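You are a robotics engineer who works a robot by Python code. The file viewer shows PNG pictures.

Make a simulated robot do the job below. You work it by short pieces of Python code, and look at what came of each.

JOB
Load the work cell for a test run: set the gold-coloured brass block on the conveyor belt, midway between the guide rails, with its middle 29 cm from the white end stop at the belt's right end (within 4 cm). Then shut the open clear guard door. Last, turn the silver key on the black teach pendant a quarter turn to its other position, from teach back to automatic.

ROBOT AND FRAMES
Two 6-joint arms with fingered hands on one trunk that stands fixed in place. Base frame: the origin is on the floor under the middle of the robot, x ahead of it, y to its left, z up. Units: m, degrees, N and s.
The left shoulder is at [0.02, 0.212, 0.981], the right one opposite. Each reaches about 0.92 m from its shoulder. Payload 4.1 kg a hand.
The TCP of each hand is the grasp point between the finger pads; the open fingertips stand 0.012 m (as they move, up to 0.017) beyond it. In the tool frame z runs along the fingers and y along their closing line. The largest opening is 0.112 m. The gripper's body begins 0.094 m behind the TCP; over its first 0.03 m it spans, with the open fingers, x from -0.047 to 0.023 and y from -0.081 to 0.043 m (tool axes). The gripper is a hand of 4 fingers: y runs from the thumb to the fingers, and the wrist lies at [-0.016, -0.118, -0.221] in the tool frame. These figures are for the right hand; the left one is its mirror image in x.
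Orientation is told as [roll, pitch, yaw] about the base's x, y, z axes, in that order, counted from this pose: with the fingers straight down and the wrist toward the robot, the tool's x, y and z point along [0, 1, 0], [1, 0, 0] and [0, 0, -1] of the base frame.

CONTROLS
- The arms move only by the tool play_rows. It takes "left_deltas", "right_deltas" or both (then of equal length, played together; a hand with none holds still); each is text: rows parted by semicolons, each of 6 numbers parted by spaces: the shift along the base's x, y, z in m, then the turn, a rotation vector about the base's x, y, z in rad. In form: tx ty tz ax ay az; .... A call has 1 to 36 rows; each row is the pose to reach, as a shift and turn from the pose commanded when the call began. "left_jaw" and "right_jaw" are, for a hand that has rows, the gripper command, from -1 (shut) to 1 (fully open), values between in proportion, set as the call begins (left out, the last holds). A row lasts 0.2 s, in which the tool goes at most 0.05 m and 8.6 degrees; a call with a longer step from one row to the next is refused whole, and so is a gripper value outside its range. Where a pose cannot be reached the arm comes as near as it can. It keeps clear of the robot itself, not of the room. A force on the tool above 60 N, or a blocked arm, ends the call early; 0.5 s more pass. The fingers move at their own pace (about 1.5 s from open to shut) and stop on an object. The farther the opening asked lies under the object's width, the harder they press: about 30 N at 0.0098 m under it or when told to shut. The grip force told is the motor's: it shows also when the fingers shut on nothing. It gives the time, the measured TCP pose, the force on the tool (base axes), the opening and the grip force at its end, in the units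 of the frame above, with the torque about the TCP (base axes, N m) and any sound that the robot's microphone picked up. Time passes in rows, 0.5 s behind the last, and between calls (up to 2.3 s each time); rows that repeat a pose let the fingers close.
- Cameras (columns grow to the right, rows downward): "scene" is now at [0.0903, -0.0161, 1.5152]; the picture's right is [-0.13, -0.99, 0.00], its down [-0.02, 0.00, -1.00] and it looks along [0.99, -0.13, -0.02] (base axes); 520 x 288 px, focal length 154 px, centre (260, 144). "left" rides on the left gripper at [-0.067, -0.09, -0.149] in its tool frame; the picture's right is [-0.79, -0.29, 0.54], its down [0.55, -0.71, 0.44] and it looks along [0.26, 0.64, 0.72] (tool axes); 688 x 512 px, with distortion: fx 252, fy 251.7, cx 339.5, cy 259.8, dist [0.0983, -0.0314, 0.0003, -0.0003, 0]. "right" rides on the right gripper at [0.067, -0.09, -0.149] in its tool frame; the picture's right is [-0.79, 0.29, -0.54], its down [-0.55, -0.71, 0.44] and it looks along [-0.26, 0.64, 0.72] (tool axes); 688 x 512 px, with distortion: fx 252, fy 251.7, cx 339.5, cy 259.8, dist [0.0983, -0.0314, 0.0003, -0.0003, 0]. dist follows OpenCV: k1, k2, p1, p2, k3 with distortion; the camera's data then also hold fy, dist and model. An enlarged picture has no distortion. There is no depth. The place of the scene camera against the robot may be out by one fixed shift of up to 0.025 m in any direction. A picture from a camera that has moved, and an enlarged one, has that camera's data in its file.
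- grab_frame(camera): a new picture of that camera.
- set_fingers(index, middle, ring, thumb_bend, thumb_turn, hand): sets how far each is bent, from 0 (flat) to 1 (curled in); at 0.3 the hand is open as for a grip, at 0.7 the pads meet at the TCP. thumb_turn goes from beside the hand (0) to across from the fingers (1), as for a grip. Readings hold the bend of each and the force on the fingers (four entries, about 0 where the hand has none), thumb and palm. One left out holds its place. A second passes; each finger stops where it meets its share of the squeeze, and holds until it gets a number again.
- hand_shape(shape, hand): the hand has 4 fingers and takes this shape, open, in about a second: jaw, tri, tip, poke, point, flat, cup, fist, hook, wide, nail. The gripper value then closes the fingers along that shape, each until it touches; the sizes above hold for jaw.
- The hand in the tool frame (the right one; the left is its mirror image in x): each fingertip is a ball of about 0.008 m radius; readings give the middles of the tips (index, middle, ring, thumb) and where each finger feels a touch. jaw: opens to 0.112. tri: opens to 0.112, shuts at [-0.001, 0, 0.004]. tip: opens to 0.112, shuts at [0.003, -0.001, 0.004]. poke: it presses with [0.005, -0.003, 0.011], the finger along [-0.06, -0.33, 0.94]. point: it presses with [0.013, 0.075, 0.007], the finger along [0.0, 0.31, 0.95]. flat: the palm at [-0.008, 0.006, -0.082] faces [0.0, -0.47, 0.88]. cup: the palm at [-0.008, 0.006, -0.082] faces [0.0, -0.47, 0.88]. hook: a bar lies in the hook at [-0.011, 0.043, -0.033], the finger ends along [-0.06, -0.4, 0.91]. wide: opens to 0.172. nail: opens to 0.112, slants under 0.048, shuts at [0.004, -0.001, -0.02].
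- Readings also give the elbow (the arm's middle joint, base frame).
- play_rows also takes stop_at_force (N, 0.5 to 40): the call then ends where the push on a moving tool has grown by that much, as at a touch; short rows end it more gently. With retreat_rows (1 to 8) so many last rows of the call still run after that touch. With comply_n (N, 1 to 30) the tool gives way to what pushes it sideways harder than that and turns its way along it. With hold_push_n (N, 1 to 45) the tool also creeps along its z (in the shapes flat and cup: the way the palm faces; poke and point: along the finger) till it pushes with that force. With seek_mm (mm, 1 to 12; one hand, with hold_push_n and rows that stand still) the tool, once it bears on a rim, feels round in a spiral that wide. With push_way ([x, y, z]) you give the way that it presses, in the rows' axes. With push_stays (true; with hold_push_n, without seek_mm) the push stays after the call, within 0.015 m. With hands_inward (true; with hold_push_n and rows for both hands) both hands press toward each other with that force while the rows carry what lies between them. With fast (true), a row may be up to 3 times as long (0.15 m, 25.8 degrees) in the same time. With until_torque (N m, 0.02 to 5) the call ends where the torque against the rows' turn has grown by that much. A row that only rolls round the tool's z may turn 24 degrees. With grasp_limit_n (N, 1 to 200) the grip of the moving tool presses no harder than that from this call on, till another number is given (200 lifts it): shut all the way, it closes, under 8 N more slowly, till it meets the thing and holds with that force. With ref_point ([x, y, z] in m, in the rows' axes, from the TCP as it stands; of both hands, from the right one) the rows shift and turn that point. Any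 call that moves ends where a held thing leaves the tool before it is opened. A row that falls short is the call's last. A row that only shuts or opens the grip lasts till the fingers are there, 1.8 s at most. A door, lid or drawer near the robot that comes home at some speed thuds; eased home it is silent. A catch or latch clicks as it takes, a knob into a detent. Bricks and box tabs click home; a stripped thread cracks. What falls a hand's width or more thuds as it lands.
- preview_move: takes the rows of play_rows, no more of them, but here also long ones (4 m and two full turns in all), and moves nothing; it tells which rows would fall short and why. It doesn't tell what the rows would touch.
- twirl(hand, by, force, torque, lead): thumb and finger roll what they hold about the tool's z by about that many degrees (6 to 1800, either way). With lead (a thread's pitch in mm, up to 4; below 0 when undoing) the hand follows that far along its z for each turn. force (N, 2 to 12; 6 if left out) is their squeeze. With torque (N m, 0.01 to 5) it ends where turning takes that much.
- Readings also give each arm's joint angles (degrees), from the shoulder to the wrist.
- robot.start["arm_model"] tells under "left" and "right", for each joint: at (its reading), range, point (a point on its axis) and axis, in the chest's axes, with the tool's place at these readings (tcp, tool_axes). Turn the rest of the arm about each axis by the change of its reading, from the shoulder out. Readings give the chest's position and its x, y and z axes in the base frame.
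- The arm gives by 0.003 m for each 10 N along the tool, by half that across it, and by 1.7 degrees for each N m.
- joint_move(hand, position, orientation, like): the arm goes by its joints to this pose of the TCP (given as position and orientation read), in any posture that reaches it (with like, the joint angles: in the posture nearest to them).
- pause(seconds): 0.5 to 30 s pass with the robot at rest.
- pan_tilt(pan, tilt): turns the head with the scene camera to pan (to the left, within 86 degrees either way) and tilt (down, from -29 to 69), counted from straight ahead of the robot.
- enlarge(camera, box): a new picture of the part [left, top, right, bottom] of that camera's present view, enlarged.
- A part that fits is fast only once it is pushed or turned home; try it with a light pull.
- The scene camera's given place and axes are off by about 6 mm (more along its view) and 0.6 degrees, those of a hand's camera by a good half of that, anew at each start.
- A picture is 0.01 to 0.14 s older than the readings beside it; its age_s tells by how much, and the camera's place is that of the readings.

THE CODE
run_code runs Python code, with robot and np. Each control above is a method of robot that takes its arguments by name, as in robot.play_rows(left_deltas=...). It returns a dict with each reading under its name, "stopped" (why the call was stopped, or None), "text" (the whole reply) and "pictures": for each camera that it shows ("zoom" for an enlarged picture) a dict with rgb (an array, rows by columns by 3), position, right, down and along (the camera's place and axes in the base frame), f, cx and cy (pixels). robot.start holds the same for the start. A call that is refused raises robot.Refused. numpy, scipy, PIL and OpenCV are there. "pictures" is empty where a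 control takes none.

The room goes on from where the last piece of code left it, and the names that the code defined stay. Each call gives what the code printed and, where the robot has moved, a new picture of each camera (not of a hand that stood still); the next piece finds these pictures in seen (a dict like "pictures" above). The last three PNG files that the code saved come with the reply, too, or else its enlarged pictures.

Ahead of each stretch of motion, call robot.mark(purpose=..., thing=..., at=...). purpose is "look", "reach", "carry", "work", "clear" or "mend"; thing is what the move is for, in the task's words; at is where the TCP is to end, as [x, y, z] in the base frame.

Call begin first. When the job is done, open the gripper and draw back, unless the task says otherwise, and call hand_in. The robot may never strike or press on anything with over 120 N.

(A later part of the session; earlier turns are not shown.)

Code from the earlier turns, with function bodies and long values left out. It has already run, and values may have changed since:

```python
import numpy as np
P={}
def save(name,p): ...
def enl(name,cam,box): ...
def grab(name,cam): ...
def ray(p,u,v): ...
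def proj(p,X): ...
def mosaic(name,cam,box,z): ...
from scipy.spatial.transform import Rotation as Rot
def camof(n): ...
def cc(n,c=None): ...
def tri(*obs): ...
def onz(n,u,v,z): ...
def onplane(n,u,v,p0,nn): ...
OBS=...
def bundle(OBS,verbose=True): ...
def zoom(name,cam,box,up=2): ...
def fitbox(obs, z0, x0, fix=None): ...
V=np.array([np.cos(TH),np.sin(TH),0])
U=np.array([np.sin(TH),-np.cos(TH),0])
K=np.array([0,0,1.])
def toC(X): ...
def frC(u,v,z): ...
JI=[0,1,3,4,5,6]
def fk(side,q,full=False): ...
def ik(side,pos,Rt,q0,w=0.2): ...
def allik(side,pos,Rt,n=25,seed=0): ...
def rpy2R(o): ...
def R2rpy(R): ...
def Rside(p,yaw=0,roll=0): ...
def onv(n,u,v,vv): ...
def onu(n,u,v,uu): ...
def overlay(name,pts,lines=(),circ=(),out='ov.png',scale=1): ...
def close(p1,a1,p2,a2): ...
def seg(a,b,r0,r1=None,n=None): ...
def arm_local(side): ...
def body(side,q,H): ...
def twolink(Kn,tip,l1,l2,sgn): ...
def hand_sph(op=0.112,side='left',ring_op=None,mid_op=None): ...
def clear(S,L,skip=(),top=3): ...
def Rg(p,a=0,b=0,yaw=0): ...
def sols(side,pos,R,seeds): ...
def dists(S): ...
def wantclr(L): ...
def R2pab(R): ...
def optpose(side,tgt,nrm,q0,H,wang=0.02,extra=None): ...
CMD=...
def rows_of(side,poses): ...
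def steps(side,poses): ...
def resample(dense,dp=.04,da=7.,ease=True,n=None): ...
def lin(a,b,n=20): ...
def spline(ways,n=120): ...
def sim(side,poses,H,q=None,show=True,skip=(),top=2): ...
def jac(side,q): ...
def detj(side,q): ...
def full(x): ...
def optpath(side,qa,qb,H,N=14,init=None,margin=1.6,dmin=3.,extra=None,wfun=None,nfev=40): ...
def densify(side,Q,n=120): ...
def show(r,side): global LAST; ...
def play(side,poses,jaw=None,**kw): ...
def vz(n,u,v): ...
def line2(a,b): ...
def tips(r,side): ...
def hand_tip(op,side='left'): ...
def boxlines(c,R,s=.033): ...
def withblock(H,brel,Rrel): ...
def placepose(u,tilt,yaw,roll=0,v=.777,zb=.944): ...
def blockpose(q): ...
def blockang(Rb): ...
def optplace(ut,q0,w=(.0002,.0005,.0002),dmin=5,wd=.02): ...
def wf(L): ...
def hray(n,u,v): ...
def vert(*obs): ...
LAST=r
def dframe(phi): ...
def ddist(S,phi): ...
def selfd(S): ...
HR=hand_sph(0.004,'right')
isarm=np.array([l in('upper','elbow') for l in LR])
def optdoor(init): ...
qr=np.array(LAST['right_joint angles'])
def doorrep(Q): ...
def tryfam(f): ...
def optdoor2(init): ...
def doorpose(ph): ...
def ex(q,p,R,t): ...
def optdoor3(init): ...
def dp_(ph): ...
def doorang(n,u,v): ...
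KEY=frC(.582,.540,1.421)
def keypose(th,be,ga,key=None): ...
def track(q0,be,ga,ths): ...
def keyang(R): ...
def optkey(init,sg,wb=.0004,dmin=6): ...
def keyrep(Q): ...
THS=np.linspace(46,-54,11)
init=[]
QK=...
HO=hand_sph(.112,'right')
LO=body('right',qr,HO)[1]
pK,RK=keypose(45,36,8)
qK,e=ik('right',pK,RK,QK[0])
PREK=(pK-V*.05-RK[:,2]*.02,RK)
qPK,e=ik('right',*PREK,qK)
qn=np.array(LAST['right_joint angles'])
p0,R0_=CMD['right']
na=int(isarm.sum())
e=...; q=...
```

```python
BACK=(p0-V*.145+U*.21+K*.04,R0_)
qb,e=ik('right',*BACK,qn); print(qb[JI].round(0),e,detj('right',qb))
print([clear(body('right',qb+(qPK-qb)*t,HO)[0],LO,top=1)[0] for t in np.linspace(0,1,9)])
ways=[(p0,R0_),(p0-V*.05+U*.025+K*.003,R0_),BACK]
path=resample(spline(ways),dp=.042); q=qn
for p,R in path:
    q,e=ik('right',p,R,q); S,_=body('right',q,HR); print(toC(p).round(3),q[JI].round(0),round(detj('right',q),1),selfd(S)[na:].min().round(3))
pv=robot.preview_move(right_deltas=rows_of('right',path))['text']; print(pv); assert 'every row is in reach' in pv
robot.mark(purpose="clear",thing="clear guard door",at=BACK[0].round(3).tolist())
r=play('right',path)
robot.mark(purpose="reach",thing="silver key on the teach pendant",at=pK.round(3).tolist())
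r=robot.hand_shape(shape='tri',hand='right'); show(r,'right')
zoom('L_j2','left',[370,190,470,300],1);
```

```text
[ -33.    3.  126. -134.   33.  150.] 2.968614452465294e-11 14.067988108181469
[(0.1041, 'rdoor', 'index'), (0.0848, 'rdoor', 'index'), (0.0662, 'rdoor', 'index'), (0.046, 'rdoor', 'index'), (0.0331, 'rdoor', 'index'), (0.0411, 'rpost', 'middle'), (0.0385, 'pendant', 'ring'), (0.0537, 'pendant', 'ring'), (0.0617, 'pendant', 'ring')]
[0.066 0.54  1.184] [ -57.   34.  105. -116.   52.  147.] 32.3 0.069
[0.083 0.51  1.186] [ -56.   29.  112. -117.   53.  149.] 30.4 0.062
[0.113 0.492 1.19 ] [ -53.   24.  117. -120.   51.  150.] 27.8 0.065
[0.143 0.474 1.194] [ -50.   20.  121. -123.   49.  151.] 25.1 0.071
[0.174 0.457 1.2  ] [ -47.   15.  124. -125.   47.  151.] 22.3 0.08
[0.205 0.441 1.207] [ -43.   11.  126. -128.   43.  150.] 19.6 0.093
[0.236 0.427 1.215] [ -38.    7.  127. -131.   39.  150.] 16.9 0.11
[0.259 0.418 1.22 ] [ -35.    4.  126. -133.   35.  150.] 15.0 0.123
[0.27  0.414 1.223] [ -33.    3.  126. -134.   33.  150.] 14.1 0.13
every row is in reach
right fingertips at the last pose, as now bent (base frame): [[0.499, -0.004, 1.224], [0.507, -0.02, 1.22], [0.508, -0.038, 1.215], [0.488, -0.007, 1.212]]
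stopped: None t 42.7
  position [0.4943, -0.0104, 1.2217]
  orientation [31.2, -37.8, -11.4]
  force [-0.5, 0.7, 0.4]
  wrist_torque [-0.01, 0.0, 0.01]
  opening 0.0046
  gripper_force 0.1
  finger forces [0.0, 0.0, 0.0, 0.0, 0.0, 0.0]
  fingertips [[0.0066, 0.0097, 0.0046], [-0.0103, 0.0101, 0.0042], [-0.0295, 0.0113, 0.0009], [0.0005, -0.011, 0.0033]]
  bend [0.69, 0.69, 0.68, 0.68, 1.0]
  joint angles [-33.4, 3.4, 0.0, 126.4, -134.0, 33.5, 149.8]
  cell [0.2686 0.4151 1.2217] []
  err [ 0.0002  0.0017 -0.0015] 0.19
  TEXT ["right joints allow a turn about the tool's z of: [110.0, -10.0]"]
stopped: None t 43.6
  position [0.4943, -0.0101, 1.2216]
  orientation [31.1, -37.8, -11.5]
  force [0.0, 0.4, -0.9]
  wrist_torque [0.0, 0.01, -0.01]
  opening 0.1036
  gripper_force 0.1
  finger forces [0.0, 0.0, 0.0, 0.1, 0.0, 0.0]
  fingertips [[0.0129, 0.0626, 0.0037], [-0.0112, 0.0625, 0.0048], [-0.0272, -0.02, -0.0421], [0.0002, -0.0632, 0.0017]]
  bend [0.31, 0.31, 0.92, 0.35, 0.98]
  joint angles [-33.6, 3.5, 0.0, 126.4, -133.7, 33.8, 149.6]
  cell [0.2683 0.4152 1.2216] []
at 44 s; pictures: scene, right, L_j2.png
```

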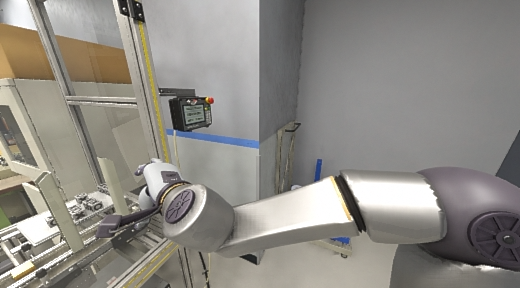

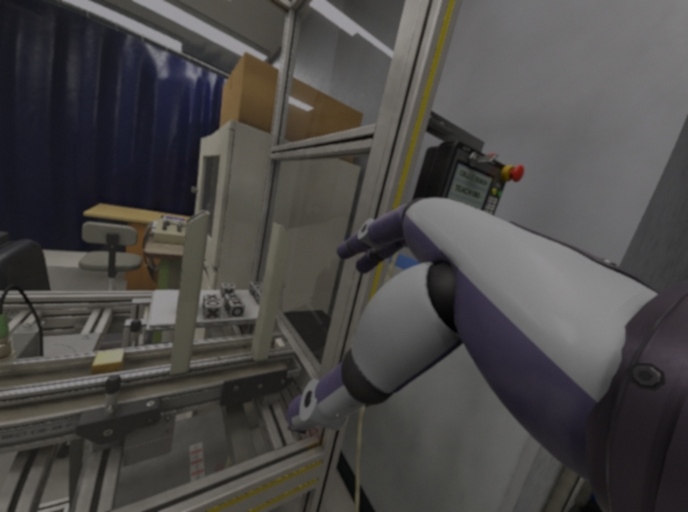

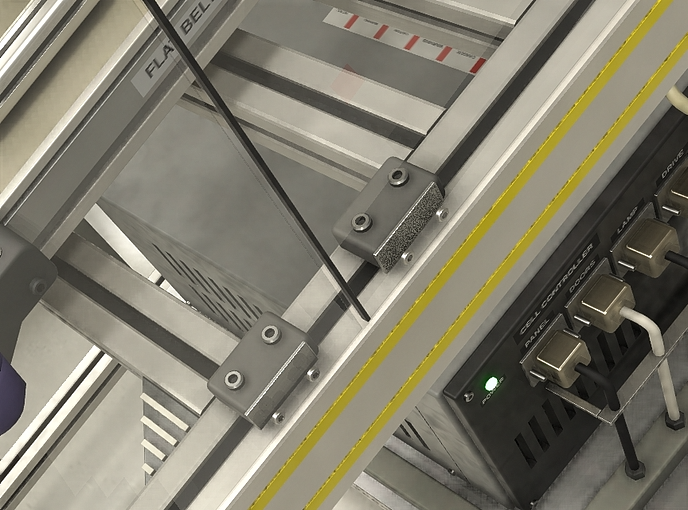

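```python
def hand_tri(op):
    S,L=hand_sph(op,'left'); keep=[i for i,l in enumerate(L) if l!='ring']
    S=[S[i] for i in keep]; L=[L[i] for i in keep]
    tip=[.027,-.02,-.042]; mid=[.031,.024,-.037]; s=seg([.035,.028,-.088],mid,.012,.0105)+seg(mid,tip,.0105,.008); S+=s; L+=['ring']*len(s)
    S=np.array(S); S[:,0]*=-1; return S,L
HO=hand_tri(.112)
PREK=(pK-V*.065-RK[:,2]*.025,RK); qPK,e=ik('right',*PREK,qK); print(qPK[JI].round(0),e,detj('right',qPK))
qb=np.array(LAST['right_joint angles']); cl=[]
for t in np.linspace(0,1,17):
    S,L=body('right',qb+(qPK-qb)*t,HO); cl.append((clear(S,L,top=1)[0],round(float((np.linalg.norm(S[:,:3]-KEY,axis=1)-S[:,3]).min()-.015),3)))
print(cl); assert min(c[0][0] for c in cl)>.035 and min(c[1] for c in cl)>.03
r=robot.joint_move(hand='right',position=PREK[0].round(4).tolist(),orientation=R2rpy(RK).round(2).tolist(),like=qPK.round(1).tolist())
show(r,'right'); CMD['right']=[PREK[0].copy(),RK.copy()]
print(np.array(r['right_position'])-PREK[0],Rot.from_matrix(rpy2R(r['right_orientation'])@RK.T).magnitude()*57.3)
```

```text
[-18.  20.  61.  94. -30.  27.] 1.0216776351656117e-08 -15.920084087524408
[((0.1028, 'rdoor', 'index'), 0.308), ((0.0939, 'rdoor', 'index'), 0.288), ((0.0866, 'rdoor', 'index'), 0.273), ((0.0793, 'rdoor', 'index'), 0.259), ((0.071, 'rdoor', 'index'), 0.244), ((0.062, 'rdoor', 'index'), 0.228), ((0.0532, 'rdoor', 'index'), 0.209), ((0.0459, 'rdoor', 'index'), 0.187), ((0.0415, 'rdoor', 'index'), 0.16), ((0.0426, 'rdoor', 'index'), 0.131), ((0.0508, 'rpost', 'middle'), 0.098), ((0.0514, 'pendant', 'middle'), 0.064), ((0.0544, 'pendant', 'middle'), 0.04), ((0.0613, 'barrel', 'middle'), 0.035), ((0.0725, 'barrel', 'middle'), 0.044), ((0.0855, 'barrel', 'middle'), 0.061), ((0.0916, 'pendant', 'middle'), 0.077)]
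stopped: None t 51.1
  position [0.6847, -0.2513, 1.4063]
  orientation [131.6, 40.1, -49.6]
  force [-0.6, 0.0, -0.8]
  wrist_torque [0.01, -0.01, 0.0]
  opening 0.1043
  gripper_force 0.0
  finger forces [0.1, 0.0, 0.1, 0.0, 0.0, 0.0]
  fingertips [[0.0119, 0.0631, 0.0034], [-0.0116, 0.0642, 0.005], [-0.0276, -0.0216, -0.0448], [-0.0009, -0.0652, 0.0016]]
  bend [0.31, 0.3, 0.94, 0.34, 0.97]
  joint angles [-17.4, 20.2, 0.0, 60.9, 94.8, -29.2, 26.8]
  cell [0.5736 0.4505 1.4063] []
[-0.0003  0.0003 -0.0011] 0.3633407057724406
at 51 s; pictures: scene, right
```

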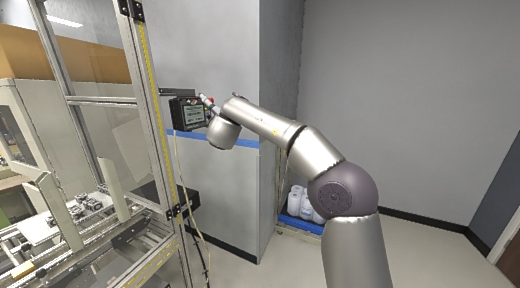

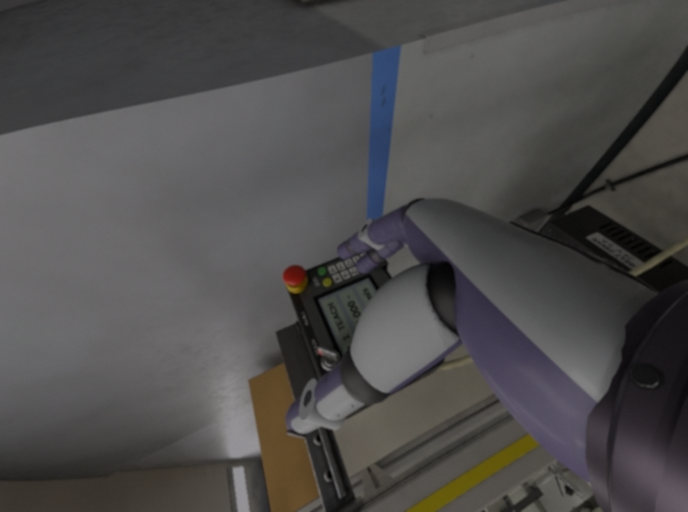

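```python
zoom('R_m1','right',[270,240,400,390],2)
zoom('R_m2','right',[300,330,360,375],2)
tp=tips(LAST,'right')
ks=[tri(*OBS[k])[0] for k in ['kTN','kTO','kBO','kBN']]
overlay('R_m1',list(tp[:2])+[tri(*OBS[k])[0] for k in['py','pg','scTR','pB']],[(ks[i],ks[(i+1)%4]) for i in range(4)],[(t,.008) for t in tp[:2]],'ov3.png')
```

```text
at 54 s; pictures: R_m1.png, R_m2.png, ov3.png
```

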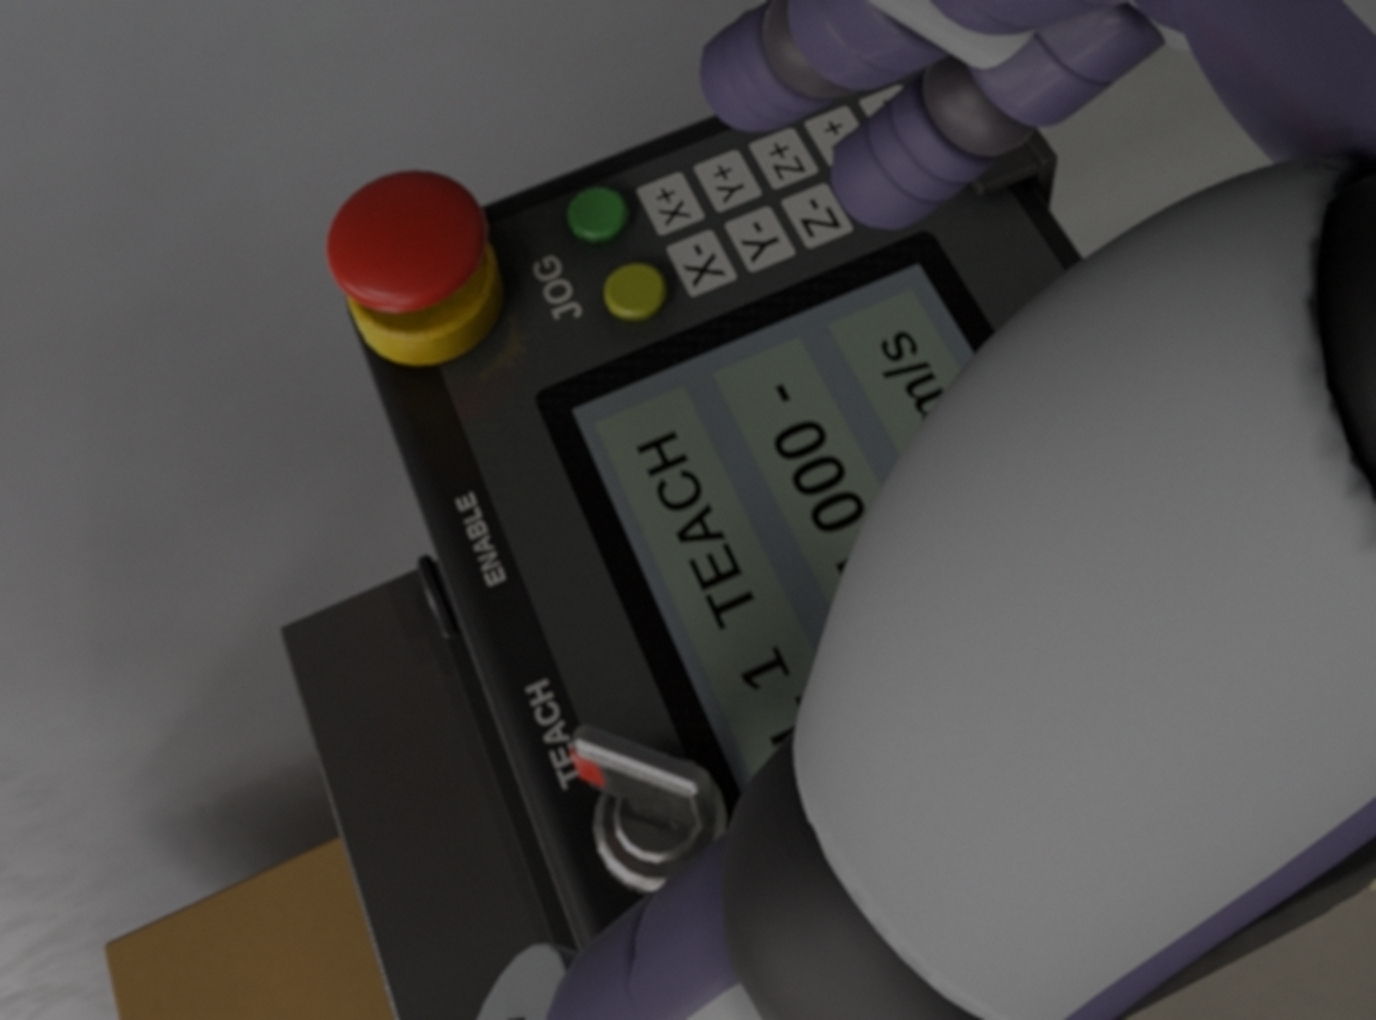

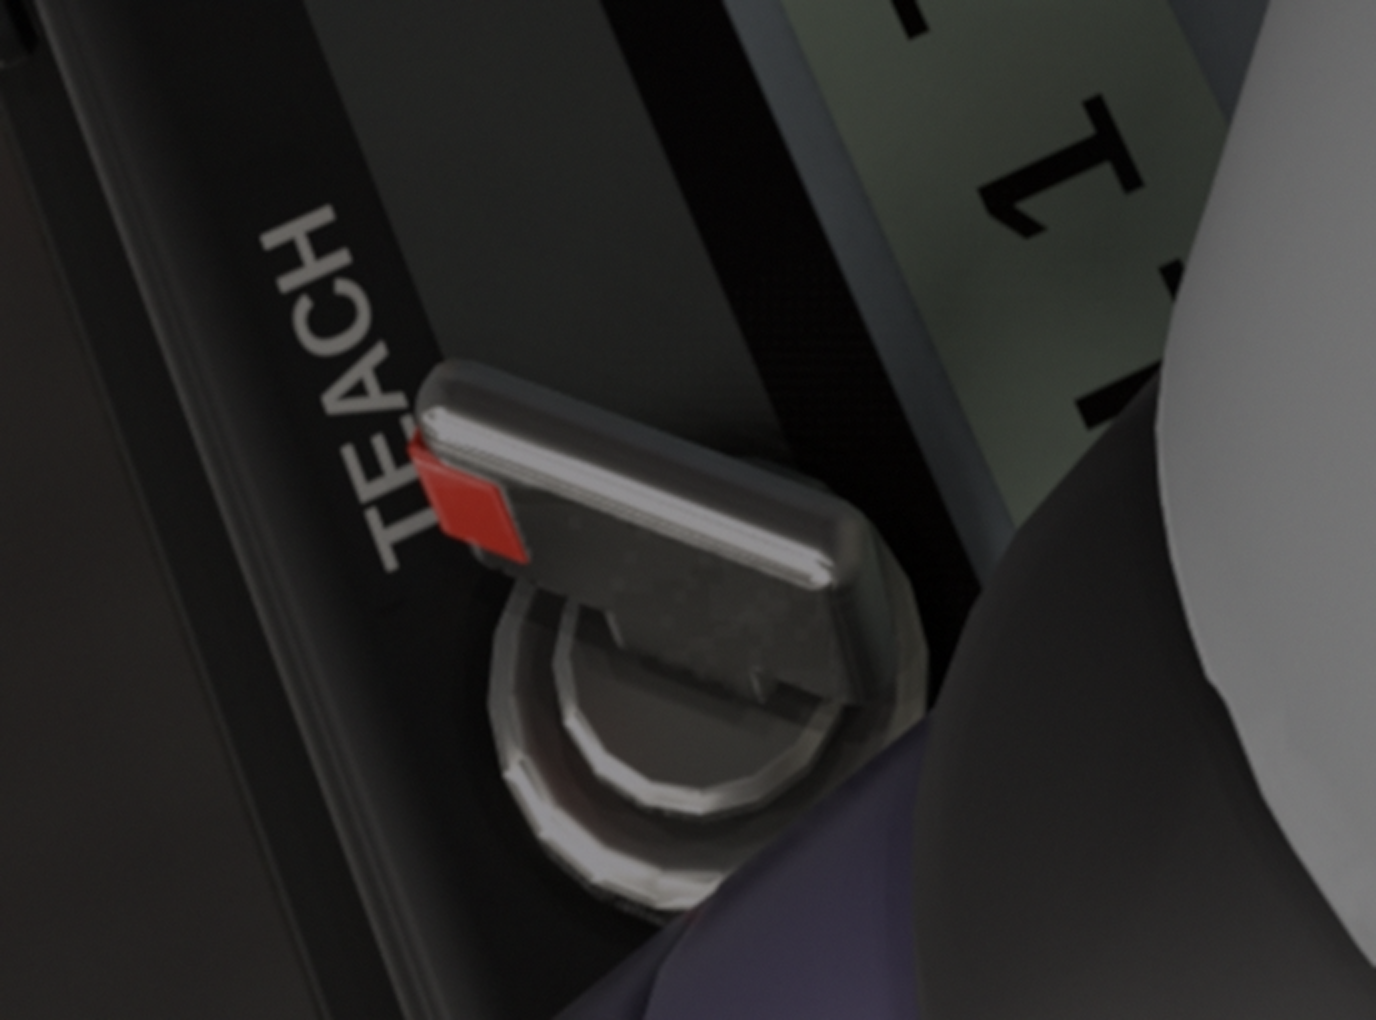

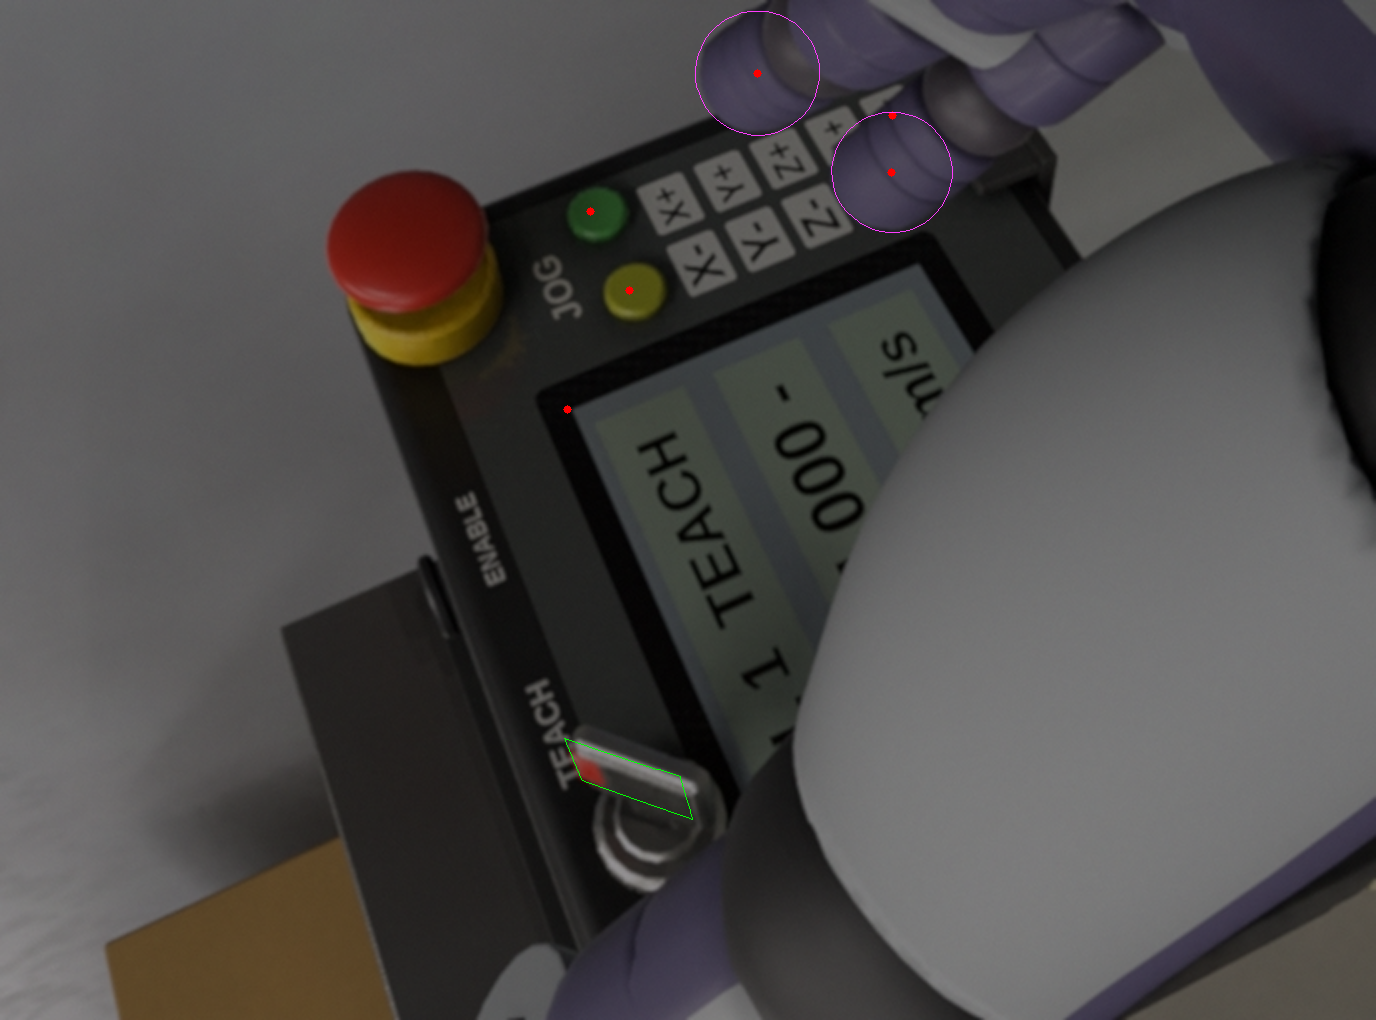

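```python
OBS['py']+=[('R_m1',634,289)]; OBS['pg']+=[('R_m1',597,212)]; OBS['scTR']+=[('R_m1',573,409)]; OBS['scBR']+=[('R_m1',919,264)]
OBS['kr1']+=[('R_m2',528,562)]; OBS['kr2']+=[('R_m2',500,484)]
bundle(OBS,False)
for k in ['kTN','kTO','kBN','kBO','kr1','kr2','scTR','py']:
    X,e=tri(*OBS[k]); print(k,toC(X),e)
vo=toC(tri(*OBS['kTO'])[0])[1]
print(onv('R_m2',641,468,vo-.0005),onv('R_m2',422,385,vo),onv('R_m2',865,548,vo),onv('R_m2',698,670,vo+.028))
```

```text
kTN [0.5867 0.5512 1.4281] [0.0001, 0.0001]
kTO [0.5874 0.5326 1.4281] [0.0, 0.0]
kBN [0.5744 0.5517 1.4148] [0.0003, 0.0003]
kBO [0.5752 0.5324 1.4148] [0.0002, 0.0002]
kr1 [0.5839 0.5465 1.426 ] [0.0002, 0.0001, 0.0002]
kr2 [0.5839 0.5352 1.426 ] [0.0002, 0.0001, 0.0001]
scTR [0.6576 0.5693 1.4062] [0.0001, 0.0001, 0.0001, 0.0001]
py [0.6748 0.5663 1.3863] [0.0003, 0.0002, 0.0004, 0.0001, 0.0002, 0.0003]
[0.5808 0.5321 1.4202] [0.5883 0.5326 1.4275] [0.5737 0.5326 1.4127] [0.5801 0.5606 1.4207]
at 54 s; pictures: none, as the robot has not moved
```

```python
KEY=frC(.5808,.5413,1.4203); PINK=np.array([-.0015,0,.004])
def kp(th):
    return keypose(th,np.interp(th,[-55,45],[24,35]),np.interp(th,[-55,45],[-5,8]))
pK,RK=kp(45)
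ways=[tuple(CMD['right']),(pK-V*.028-RK[:,2]*.003,RK),(pK,RK)]
path=resample(spline(ways),dp=.016,n=8)
q=sim('right',path,hand_tri(.028))
turn=[kp(t) for t in np.arange(45,-56,-5.)]
sim('right',turn[::2],hand_tri(.003),q=q)
pv=robot.preview_move(right_deltas=rows_of('right',path+turn))['text']; print(pv); assert 'every row is in reach' in pv
robot.mark(purpose="reach",thing="silver key on the teach pendant",at=pK.round(3).tolist())
r=play('right',path,jaw=2*.028/.112-1)
def intip(r):
    t=tips(r,'right')-KEY; th=np.radians(45); w=U*np.sin(th)+K*np.cos(th); y=U*np.cos(th)-K*np.sin(th)
    return (t@np.array([w,y,V]).T).round(4)
print(intip(r))
zoom('R_n1','right',[290,260,400,380],2)
zoom('s_n1','scene',[172,86,226,116],2);
```

```text
0 [0.575 0.458 1.409] [-17.  22.  59.  96. -29.  25.] 0.0 [(0.0814, 'barrel', 'middle'), (0.0869, 'pendant', 'middle')]
1 [0.576 0.47  1.412] [-17.  24.  55. 100. -29.  21.] 0.0 [(0.0682, 'barrel', 'middle'), (0.074, 'pendant', 'middle')]
2 [0.578 0.484 1.415] [-17.  26.  50. 104. -29.  17.] 0.0 [(0.055, 'barrel', 'middle'), (0.061, 'pendant', 'middle')]
3 [0.579 0.497 1.417] [-17.  29.  46. 107. -30.  13.] 0.0 [(0.0417, 'barrel', 'middle'), (0.0478, 'pendant', 'middle')]
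4 [0.58  0.51  1.418] [-17.  32.  41. 111. -30.   9.] 0.0 [(0.0285, 'barrel', 'middle'), (0.0346, 'pendant', 'middle')]
5 [0.58  0.523 1.419] [-17.  35.  36. 114. -31.   5.] 0.0 [(0.0154, 'barrel', 'middle'), (0.0213, 'pendant', 'middle')]
6 [0.58  0.532 1.419] [-16.  37.  32. 116. -32.   2.] 0.0 [(0.0067, 'barrel', 'middle'), (0.012, 'pendant', 'middle')]
7 [0.58  0.537 1.419] [-16.  39.  30. 118. -32.   0.] 0.0 [(0.0027, 'barrel', 'middle'), (0.0073, 'pendant', 'middle')]
0 [0.58  0.537 1.419] [-16.  39.  30. 118. -32.   0.] 0.0 [(0.0038, 'barrel', 'middle'), (0.0108, 'pendant', 'middle')]
1 [0.581 0.537 1.419] [-16.  37.  35. 104. -26.   7.] 0.0 [(0.0041, 'barrel', 'middle'), (0.0111, 'pendant', 'middle')]
2 [0.581 0.537 1.419] [-17.  36.  40.  86. -23.  17.] 0.0 [(0.0045, 'barrel', 'middle'), (0.0115, 'pendant', 'middle')]
3 [0.581 0.537 1.419] [-17.  36.  44.  64. -22.  31.] 0.0 [(0.0048, 'barrel', 'middle'), (0.0118, 'pendant', 'middle')]
4 [0.581 0.537 1.42 ] [-17.  37.  48.  41. -24.  46.] 0.0 [(0.0051, 'barrel', 'middle'), (0.0121, 'pendant', 'middle')]
5 [0.581 0.537 1.42 ] [-16.  37.  52.  22. -29.  56.] 0.0 [(0.0054, 'barrel', 'middle'), (0.0124, 'pendant', 'middle')]
6 [0.581 0.537 1.42 ] [-14.  38.  54.   7. -33.  63.] 0.0 [(0.0058, 'barrel', 'middle'), (0.0128, 'pendant', 'middle')]
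7 [0.581 0.537 1.42 ] [-12.  40.  55.  -4. -38.  66.] 0.0 [(0.0061, 'barrel', 'middle'), (0.0131, 'pendant', 'middle')]
8 [0.581 0.537 1.42 ] [-10.  42.  53. -15. -42.  67.] 0.0 [(0.0065, 'barrel', 'middle'), (0.0135, 'pendant', 'middle')]
9 [0.581 0.537 1.42 ] [ -7.  44.  50. -25. -45.  69.] 0.0 [(0.0068, 'barrel', 'middle'), (0.0138, 'pendant', 'middle')]
10 [0.581 0.537 1.42 ] [ -5.  48.  43. -35. -47.  70.] 0.0 [(0.0072, 'barrel', 'middle'), (0.0142, 'pendant', 'middle')]
every row is in reach
right fingertips at the last pose, as now bent (base frame): [[0.771, -0.239, 1.477], [0.789, -0.248, 1.467], [0.749, -0.244, 1.375], [0.747, -0.175, 1.369]]
stopped: None t 58.0
  position [0.7615, -0.2122, 1.4201]
  orientation [130.8, 40.0, -49.7]
  force [0.0, -0.2, -0.1]
  wrist_torque [-0.05, -0.04, -0.03]
  opening 0.0276
  gripper_force 0.1
  finger forces [0.0, 0.0, 0.0, 0.0, 0.0, 0.0]
  fingertips [[0.0077, 0.0214, 0.0042], [-0.0114, 0.0219, 0.0044], [-0.0276, -0.0216, -0.0448], [0.0003, -0.023, 0.0024]]
  bend [0.6, 0.6, 0.93, 0.6, 1.0]
  joint angles [-16.5, 38.7, 0.0, 29.2, 118.1, -32.0, 0.1]
  cell [0.5807 0.5364 1.4201] []
  err [-0.0006 -0.0006  0.0009] 0.08
  TEXT ["right joints allow a turn about the tool's z of: [20.0, -160.0]"]
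[[ 0.0102  0.0207 -0.0035]
 [-0.0053  0.0211  0.0077]
 [-0.05   -0.015  -0.0279]
 [-0.0005 -0.023  -0.0058]]
at 58 s; pictures: scene, right, R_n1.png, s_n1.png
```

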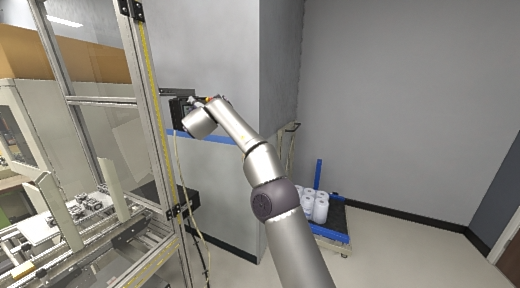

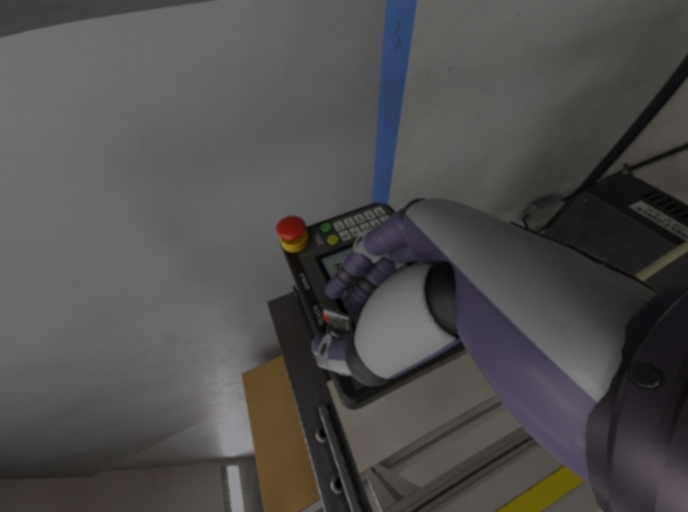

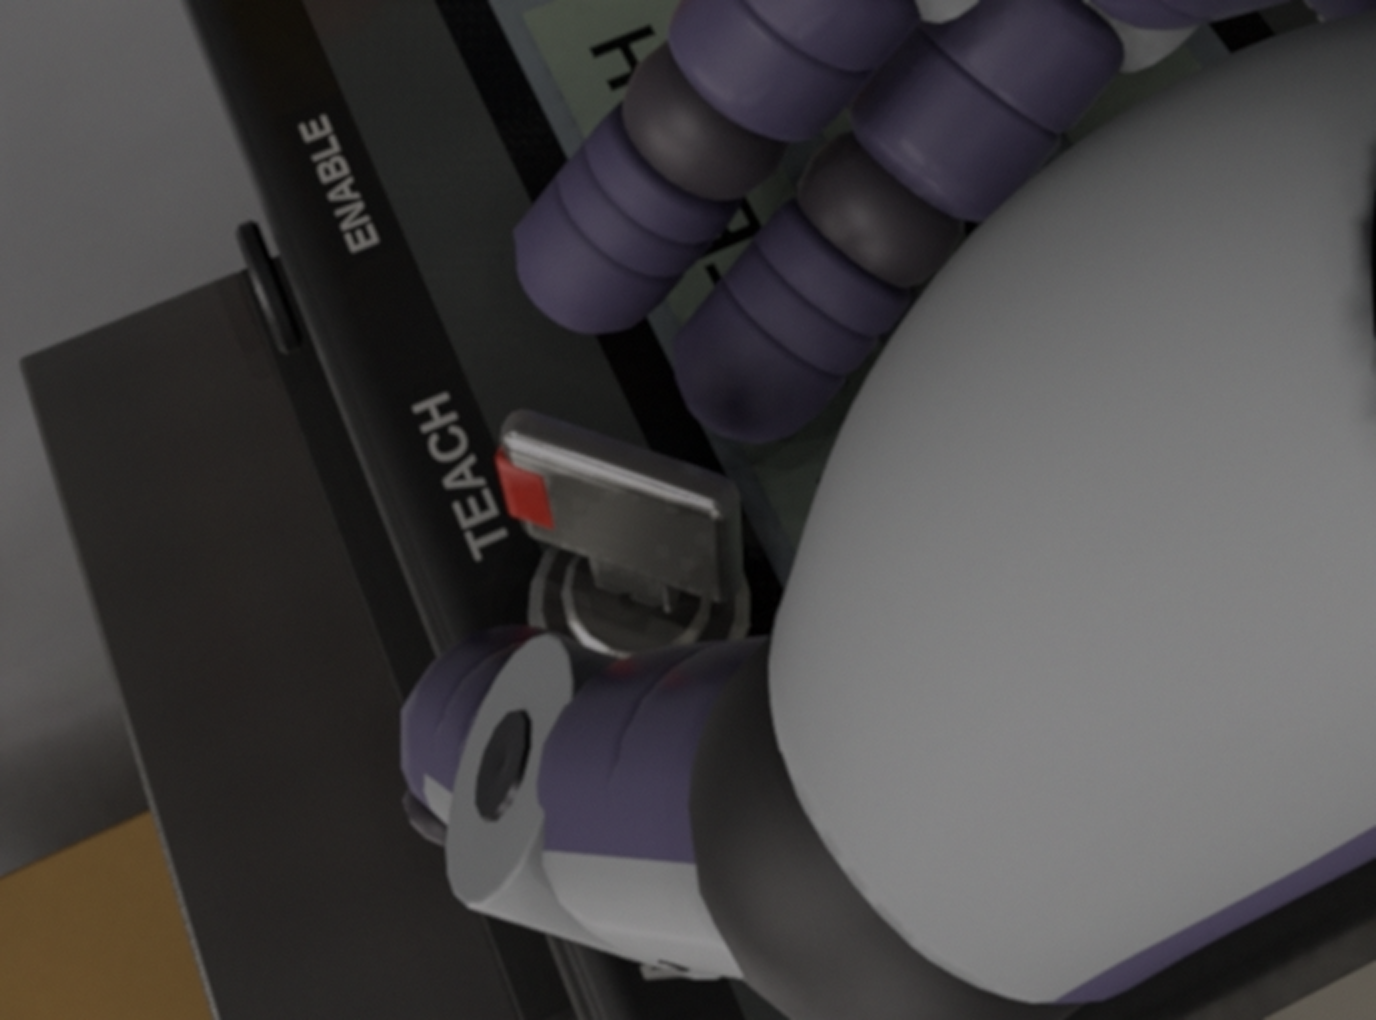

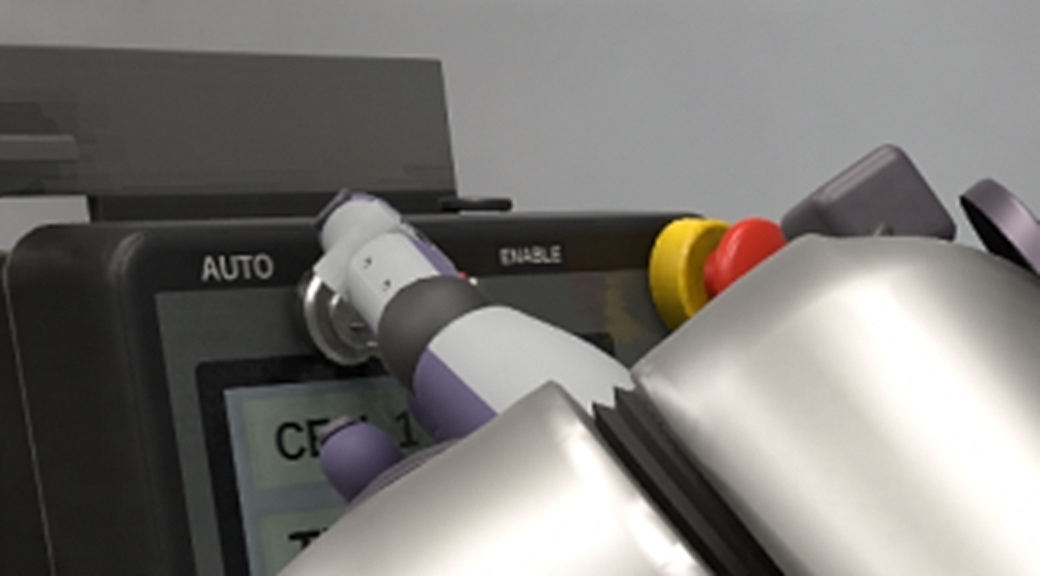

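```python
w45=(U+K)/np.sqrt(2)
robot.mark(purpose="work",thing="silver key on the teach pendant",at=pK.round(3).tolist())
r=play('right',[(pK-w45*.0008,RK)]*2,jaw=-1,grasp_limit_n=20)
print(intip(r)); print([l for l in r['text'].split('\n') if 'touch' in l])
zoom('R_n2','right',[290,260,400,380],2);
```

```text
stopped: None t 59.9
  position [0.761, -0.2108, 1.4199]
  orientation [131.0, 39.9, -49.8]
  force [1.1, -0.2, 1.6]
  wrist_torque [0.01, 0.04, -0.05]
  opening 0.0001
  gripper_force 20.6
  finger forces [10.6, 8.2, 0.0, 0.1, 19.1, 0.1]
  fingertips [[0.0067, 0.0063, 0.0048], [-0.011, 0.0058, 0.0036], [-0.0272, -0.0242, -0.0561], [0.0, -0.0092, 0.0038]]
  bend [0.7, 0.71, 0.99, 0.7, 1.0]
  joint angles [-16.6, 38.5, 0.0, 29.9, 117.2, -31.9, 1.0]
  cell [0.5792 0.5367 1.4199] []
  err [-0.0008  0.0003  0.0013] 0.3
  TEXT ["right joints allow a turn about the tool's z of: [20.0, -160.0]"]
[[ 0.0073  0.0047 -0.0039]
 [-0.0078  0.0044  0.0053]
 [-0.0577 -0.0168 -0.037 ]
 [ 0.     -0.0105 -0.0026]]
['right_touch: [[0.0062, 0.0011, 0.0048], [-0.0111, 0.0012, 0.0055], -, [-0.0003, -0.0036, 0.0023]]']
at 60 s; pictures: scene, right, R_n2.png
```

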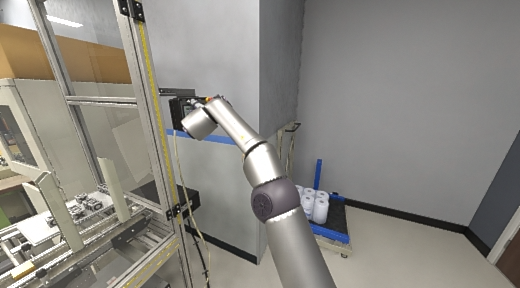

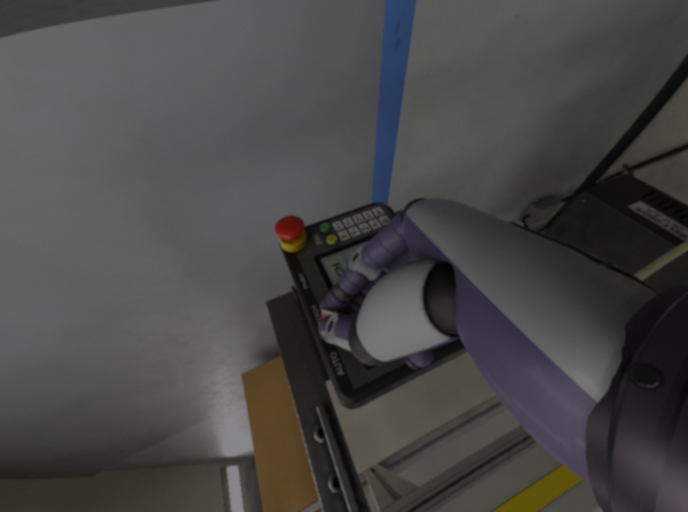

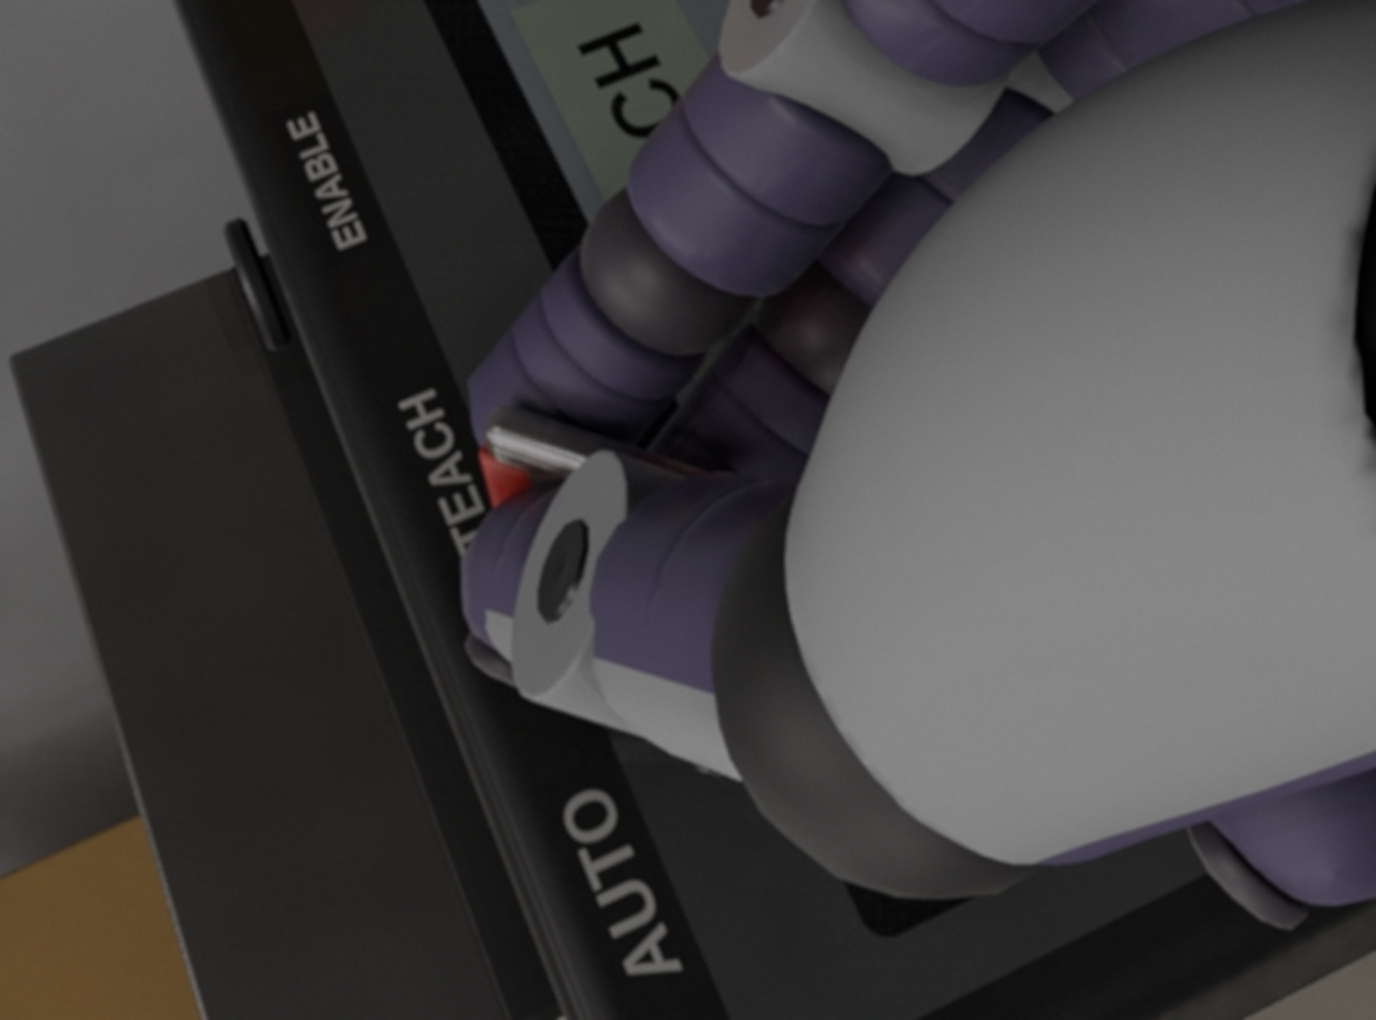

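```python
y45=(U-K)/np.sqrt(2)
pm,Rm=np.array(LAST['right_position']),rpy2R(LAST['right_orientation'])
KEY=KEY-y45*.002
PINK=Rm.T@(KEY-pm); print(PINK)
ths=[42,37,31,25,19,13,7,1,-5,-11,-17,-23,-29,-34,-39,-43,-46,-48]
turn=[kp(t) for t in ths]; print(steps('right',turn).max(0))
r=play('right',turn,until_torque=0.4)
print(keyang(rpy2R(r['right_orientation'])),[l for l in r['text'].split('\n') if 'touch' in l])
print('torque about key axis',np.array(r['right_wrist_torque'])@V)
zoom('R_n3','right',[280,250,410,390],2)
zoom('s_n3','scene',[165,86,230,135],2);
```

```text
[-0.0015 -0.0005  0.0047]
[0.0015 5.7242]
stopped: None t 63.9
  position [0.7608, -0.21, 1.4207]
  orientation [118.9, -46.4, -63.7]
  force [0.2, 0.6, 0.5]
  wrist_torque [0.02, -0.05, 0.05]
  opening 0.0001
  gripper_force 20.0
  finger forces [11.6, 7.4, 0.0, 0.1, 18.6, 0.0]
  fingertips [[0.0073, 0.0074, 0.0059], [-0.011, 0.0058, 0.0036], [-0.0277, -0.0234, -0.0638], [0.001, -0.0077, 0.0028]]
  bend [0.7, 0.71, 1.0, 0.7, 1.0]
  joint angles [-6.6, 45.3, 0.0, 48.2, -27.7, -46.2, 69.0]
  cell [0.5784 0.5369 1.4207] [('heard', 'click')]
  err [-0.0003  0.0016 -0.0008] 0.3
  TEXT ["right joints allow a turn about the tool's z of: [80.0, -10.0]", 'heard: click']
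[-48.2594  24.9277  -4.1039] ['right_touch: [[0.0069, 0.0017, 0.0047], [-0.011, 0.001, 0.0043], -, [-0.0003, -0.0018, 0.0029]]']
torque about key axis -0.009257360365132365
at 64 s; pictures: scene, right, R_n3.png, s_n3.png
```

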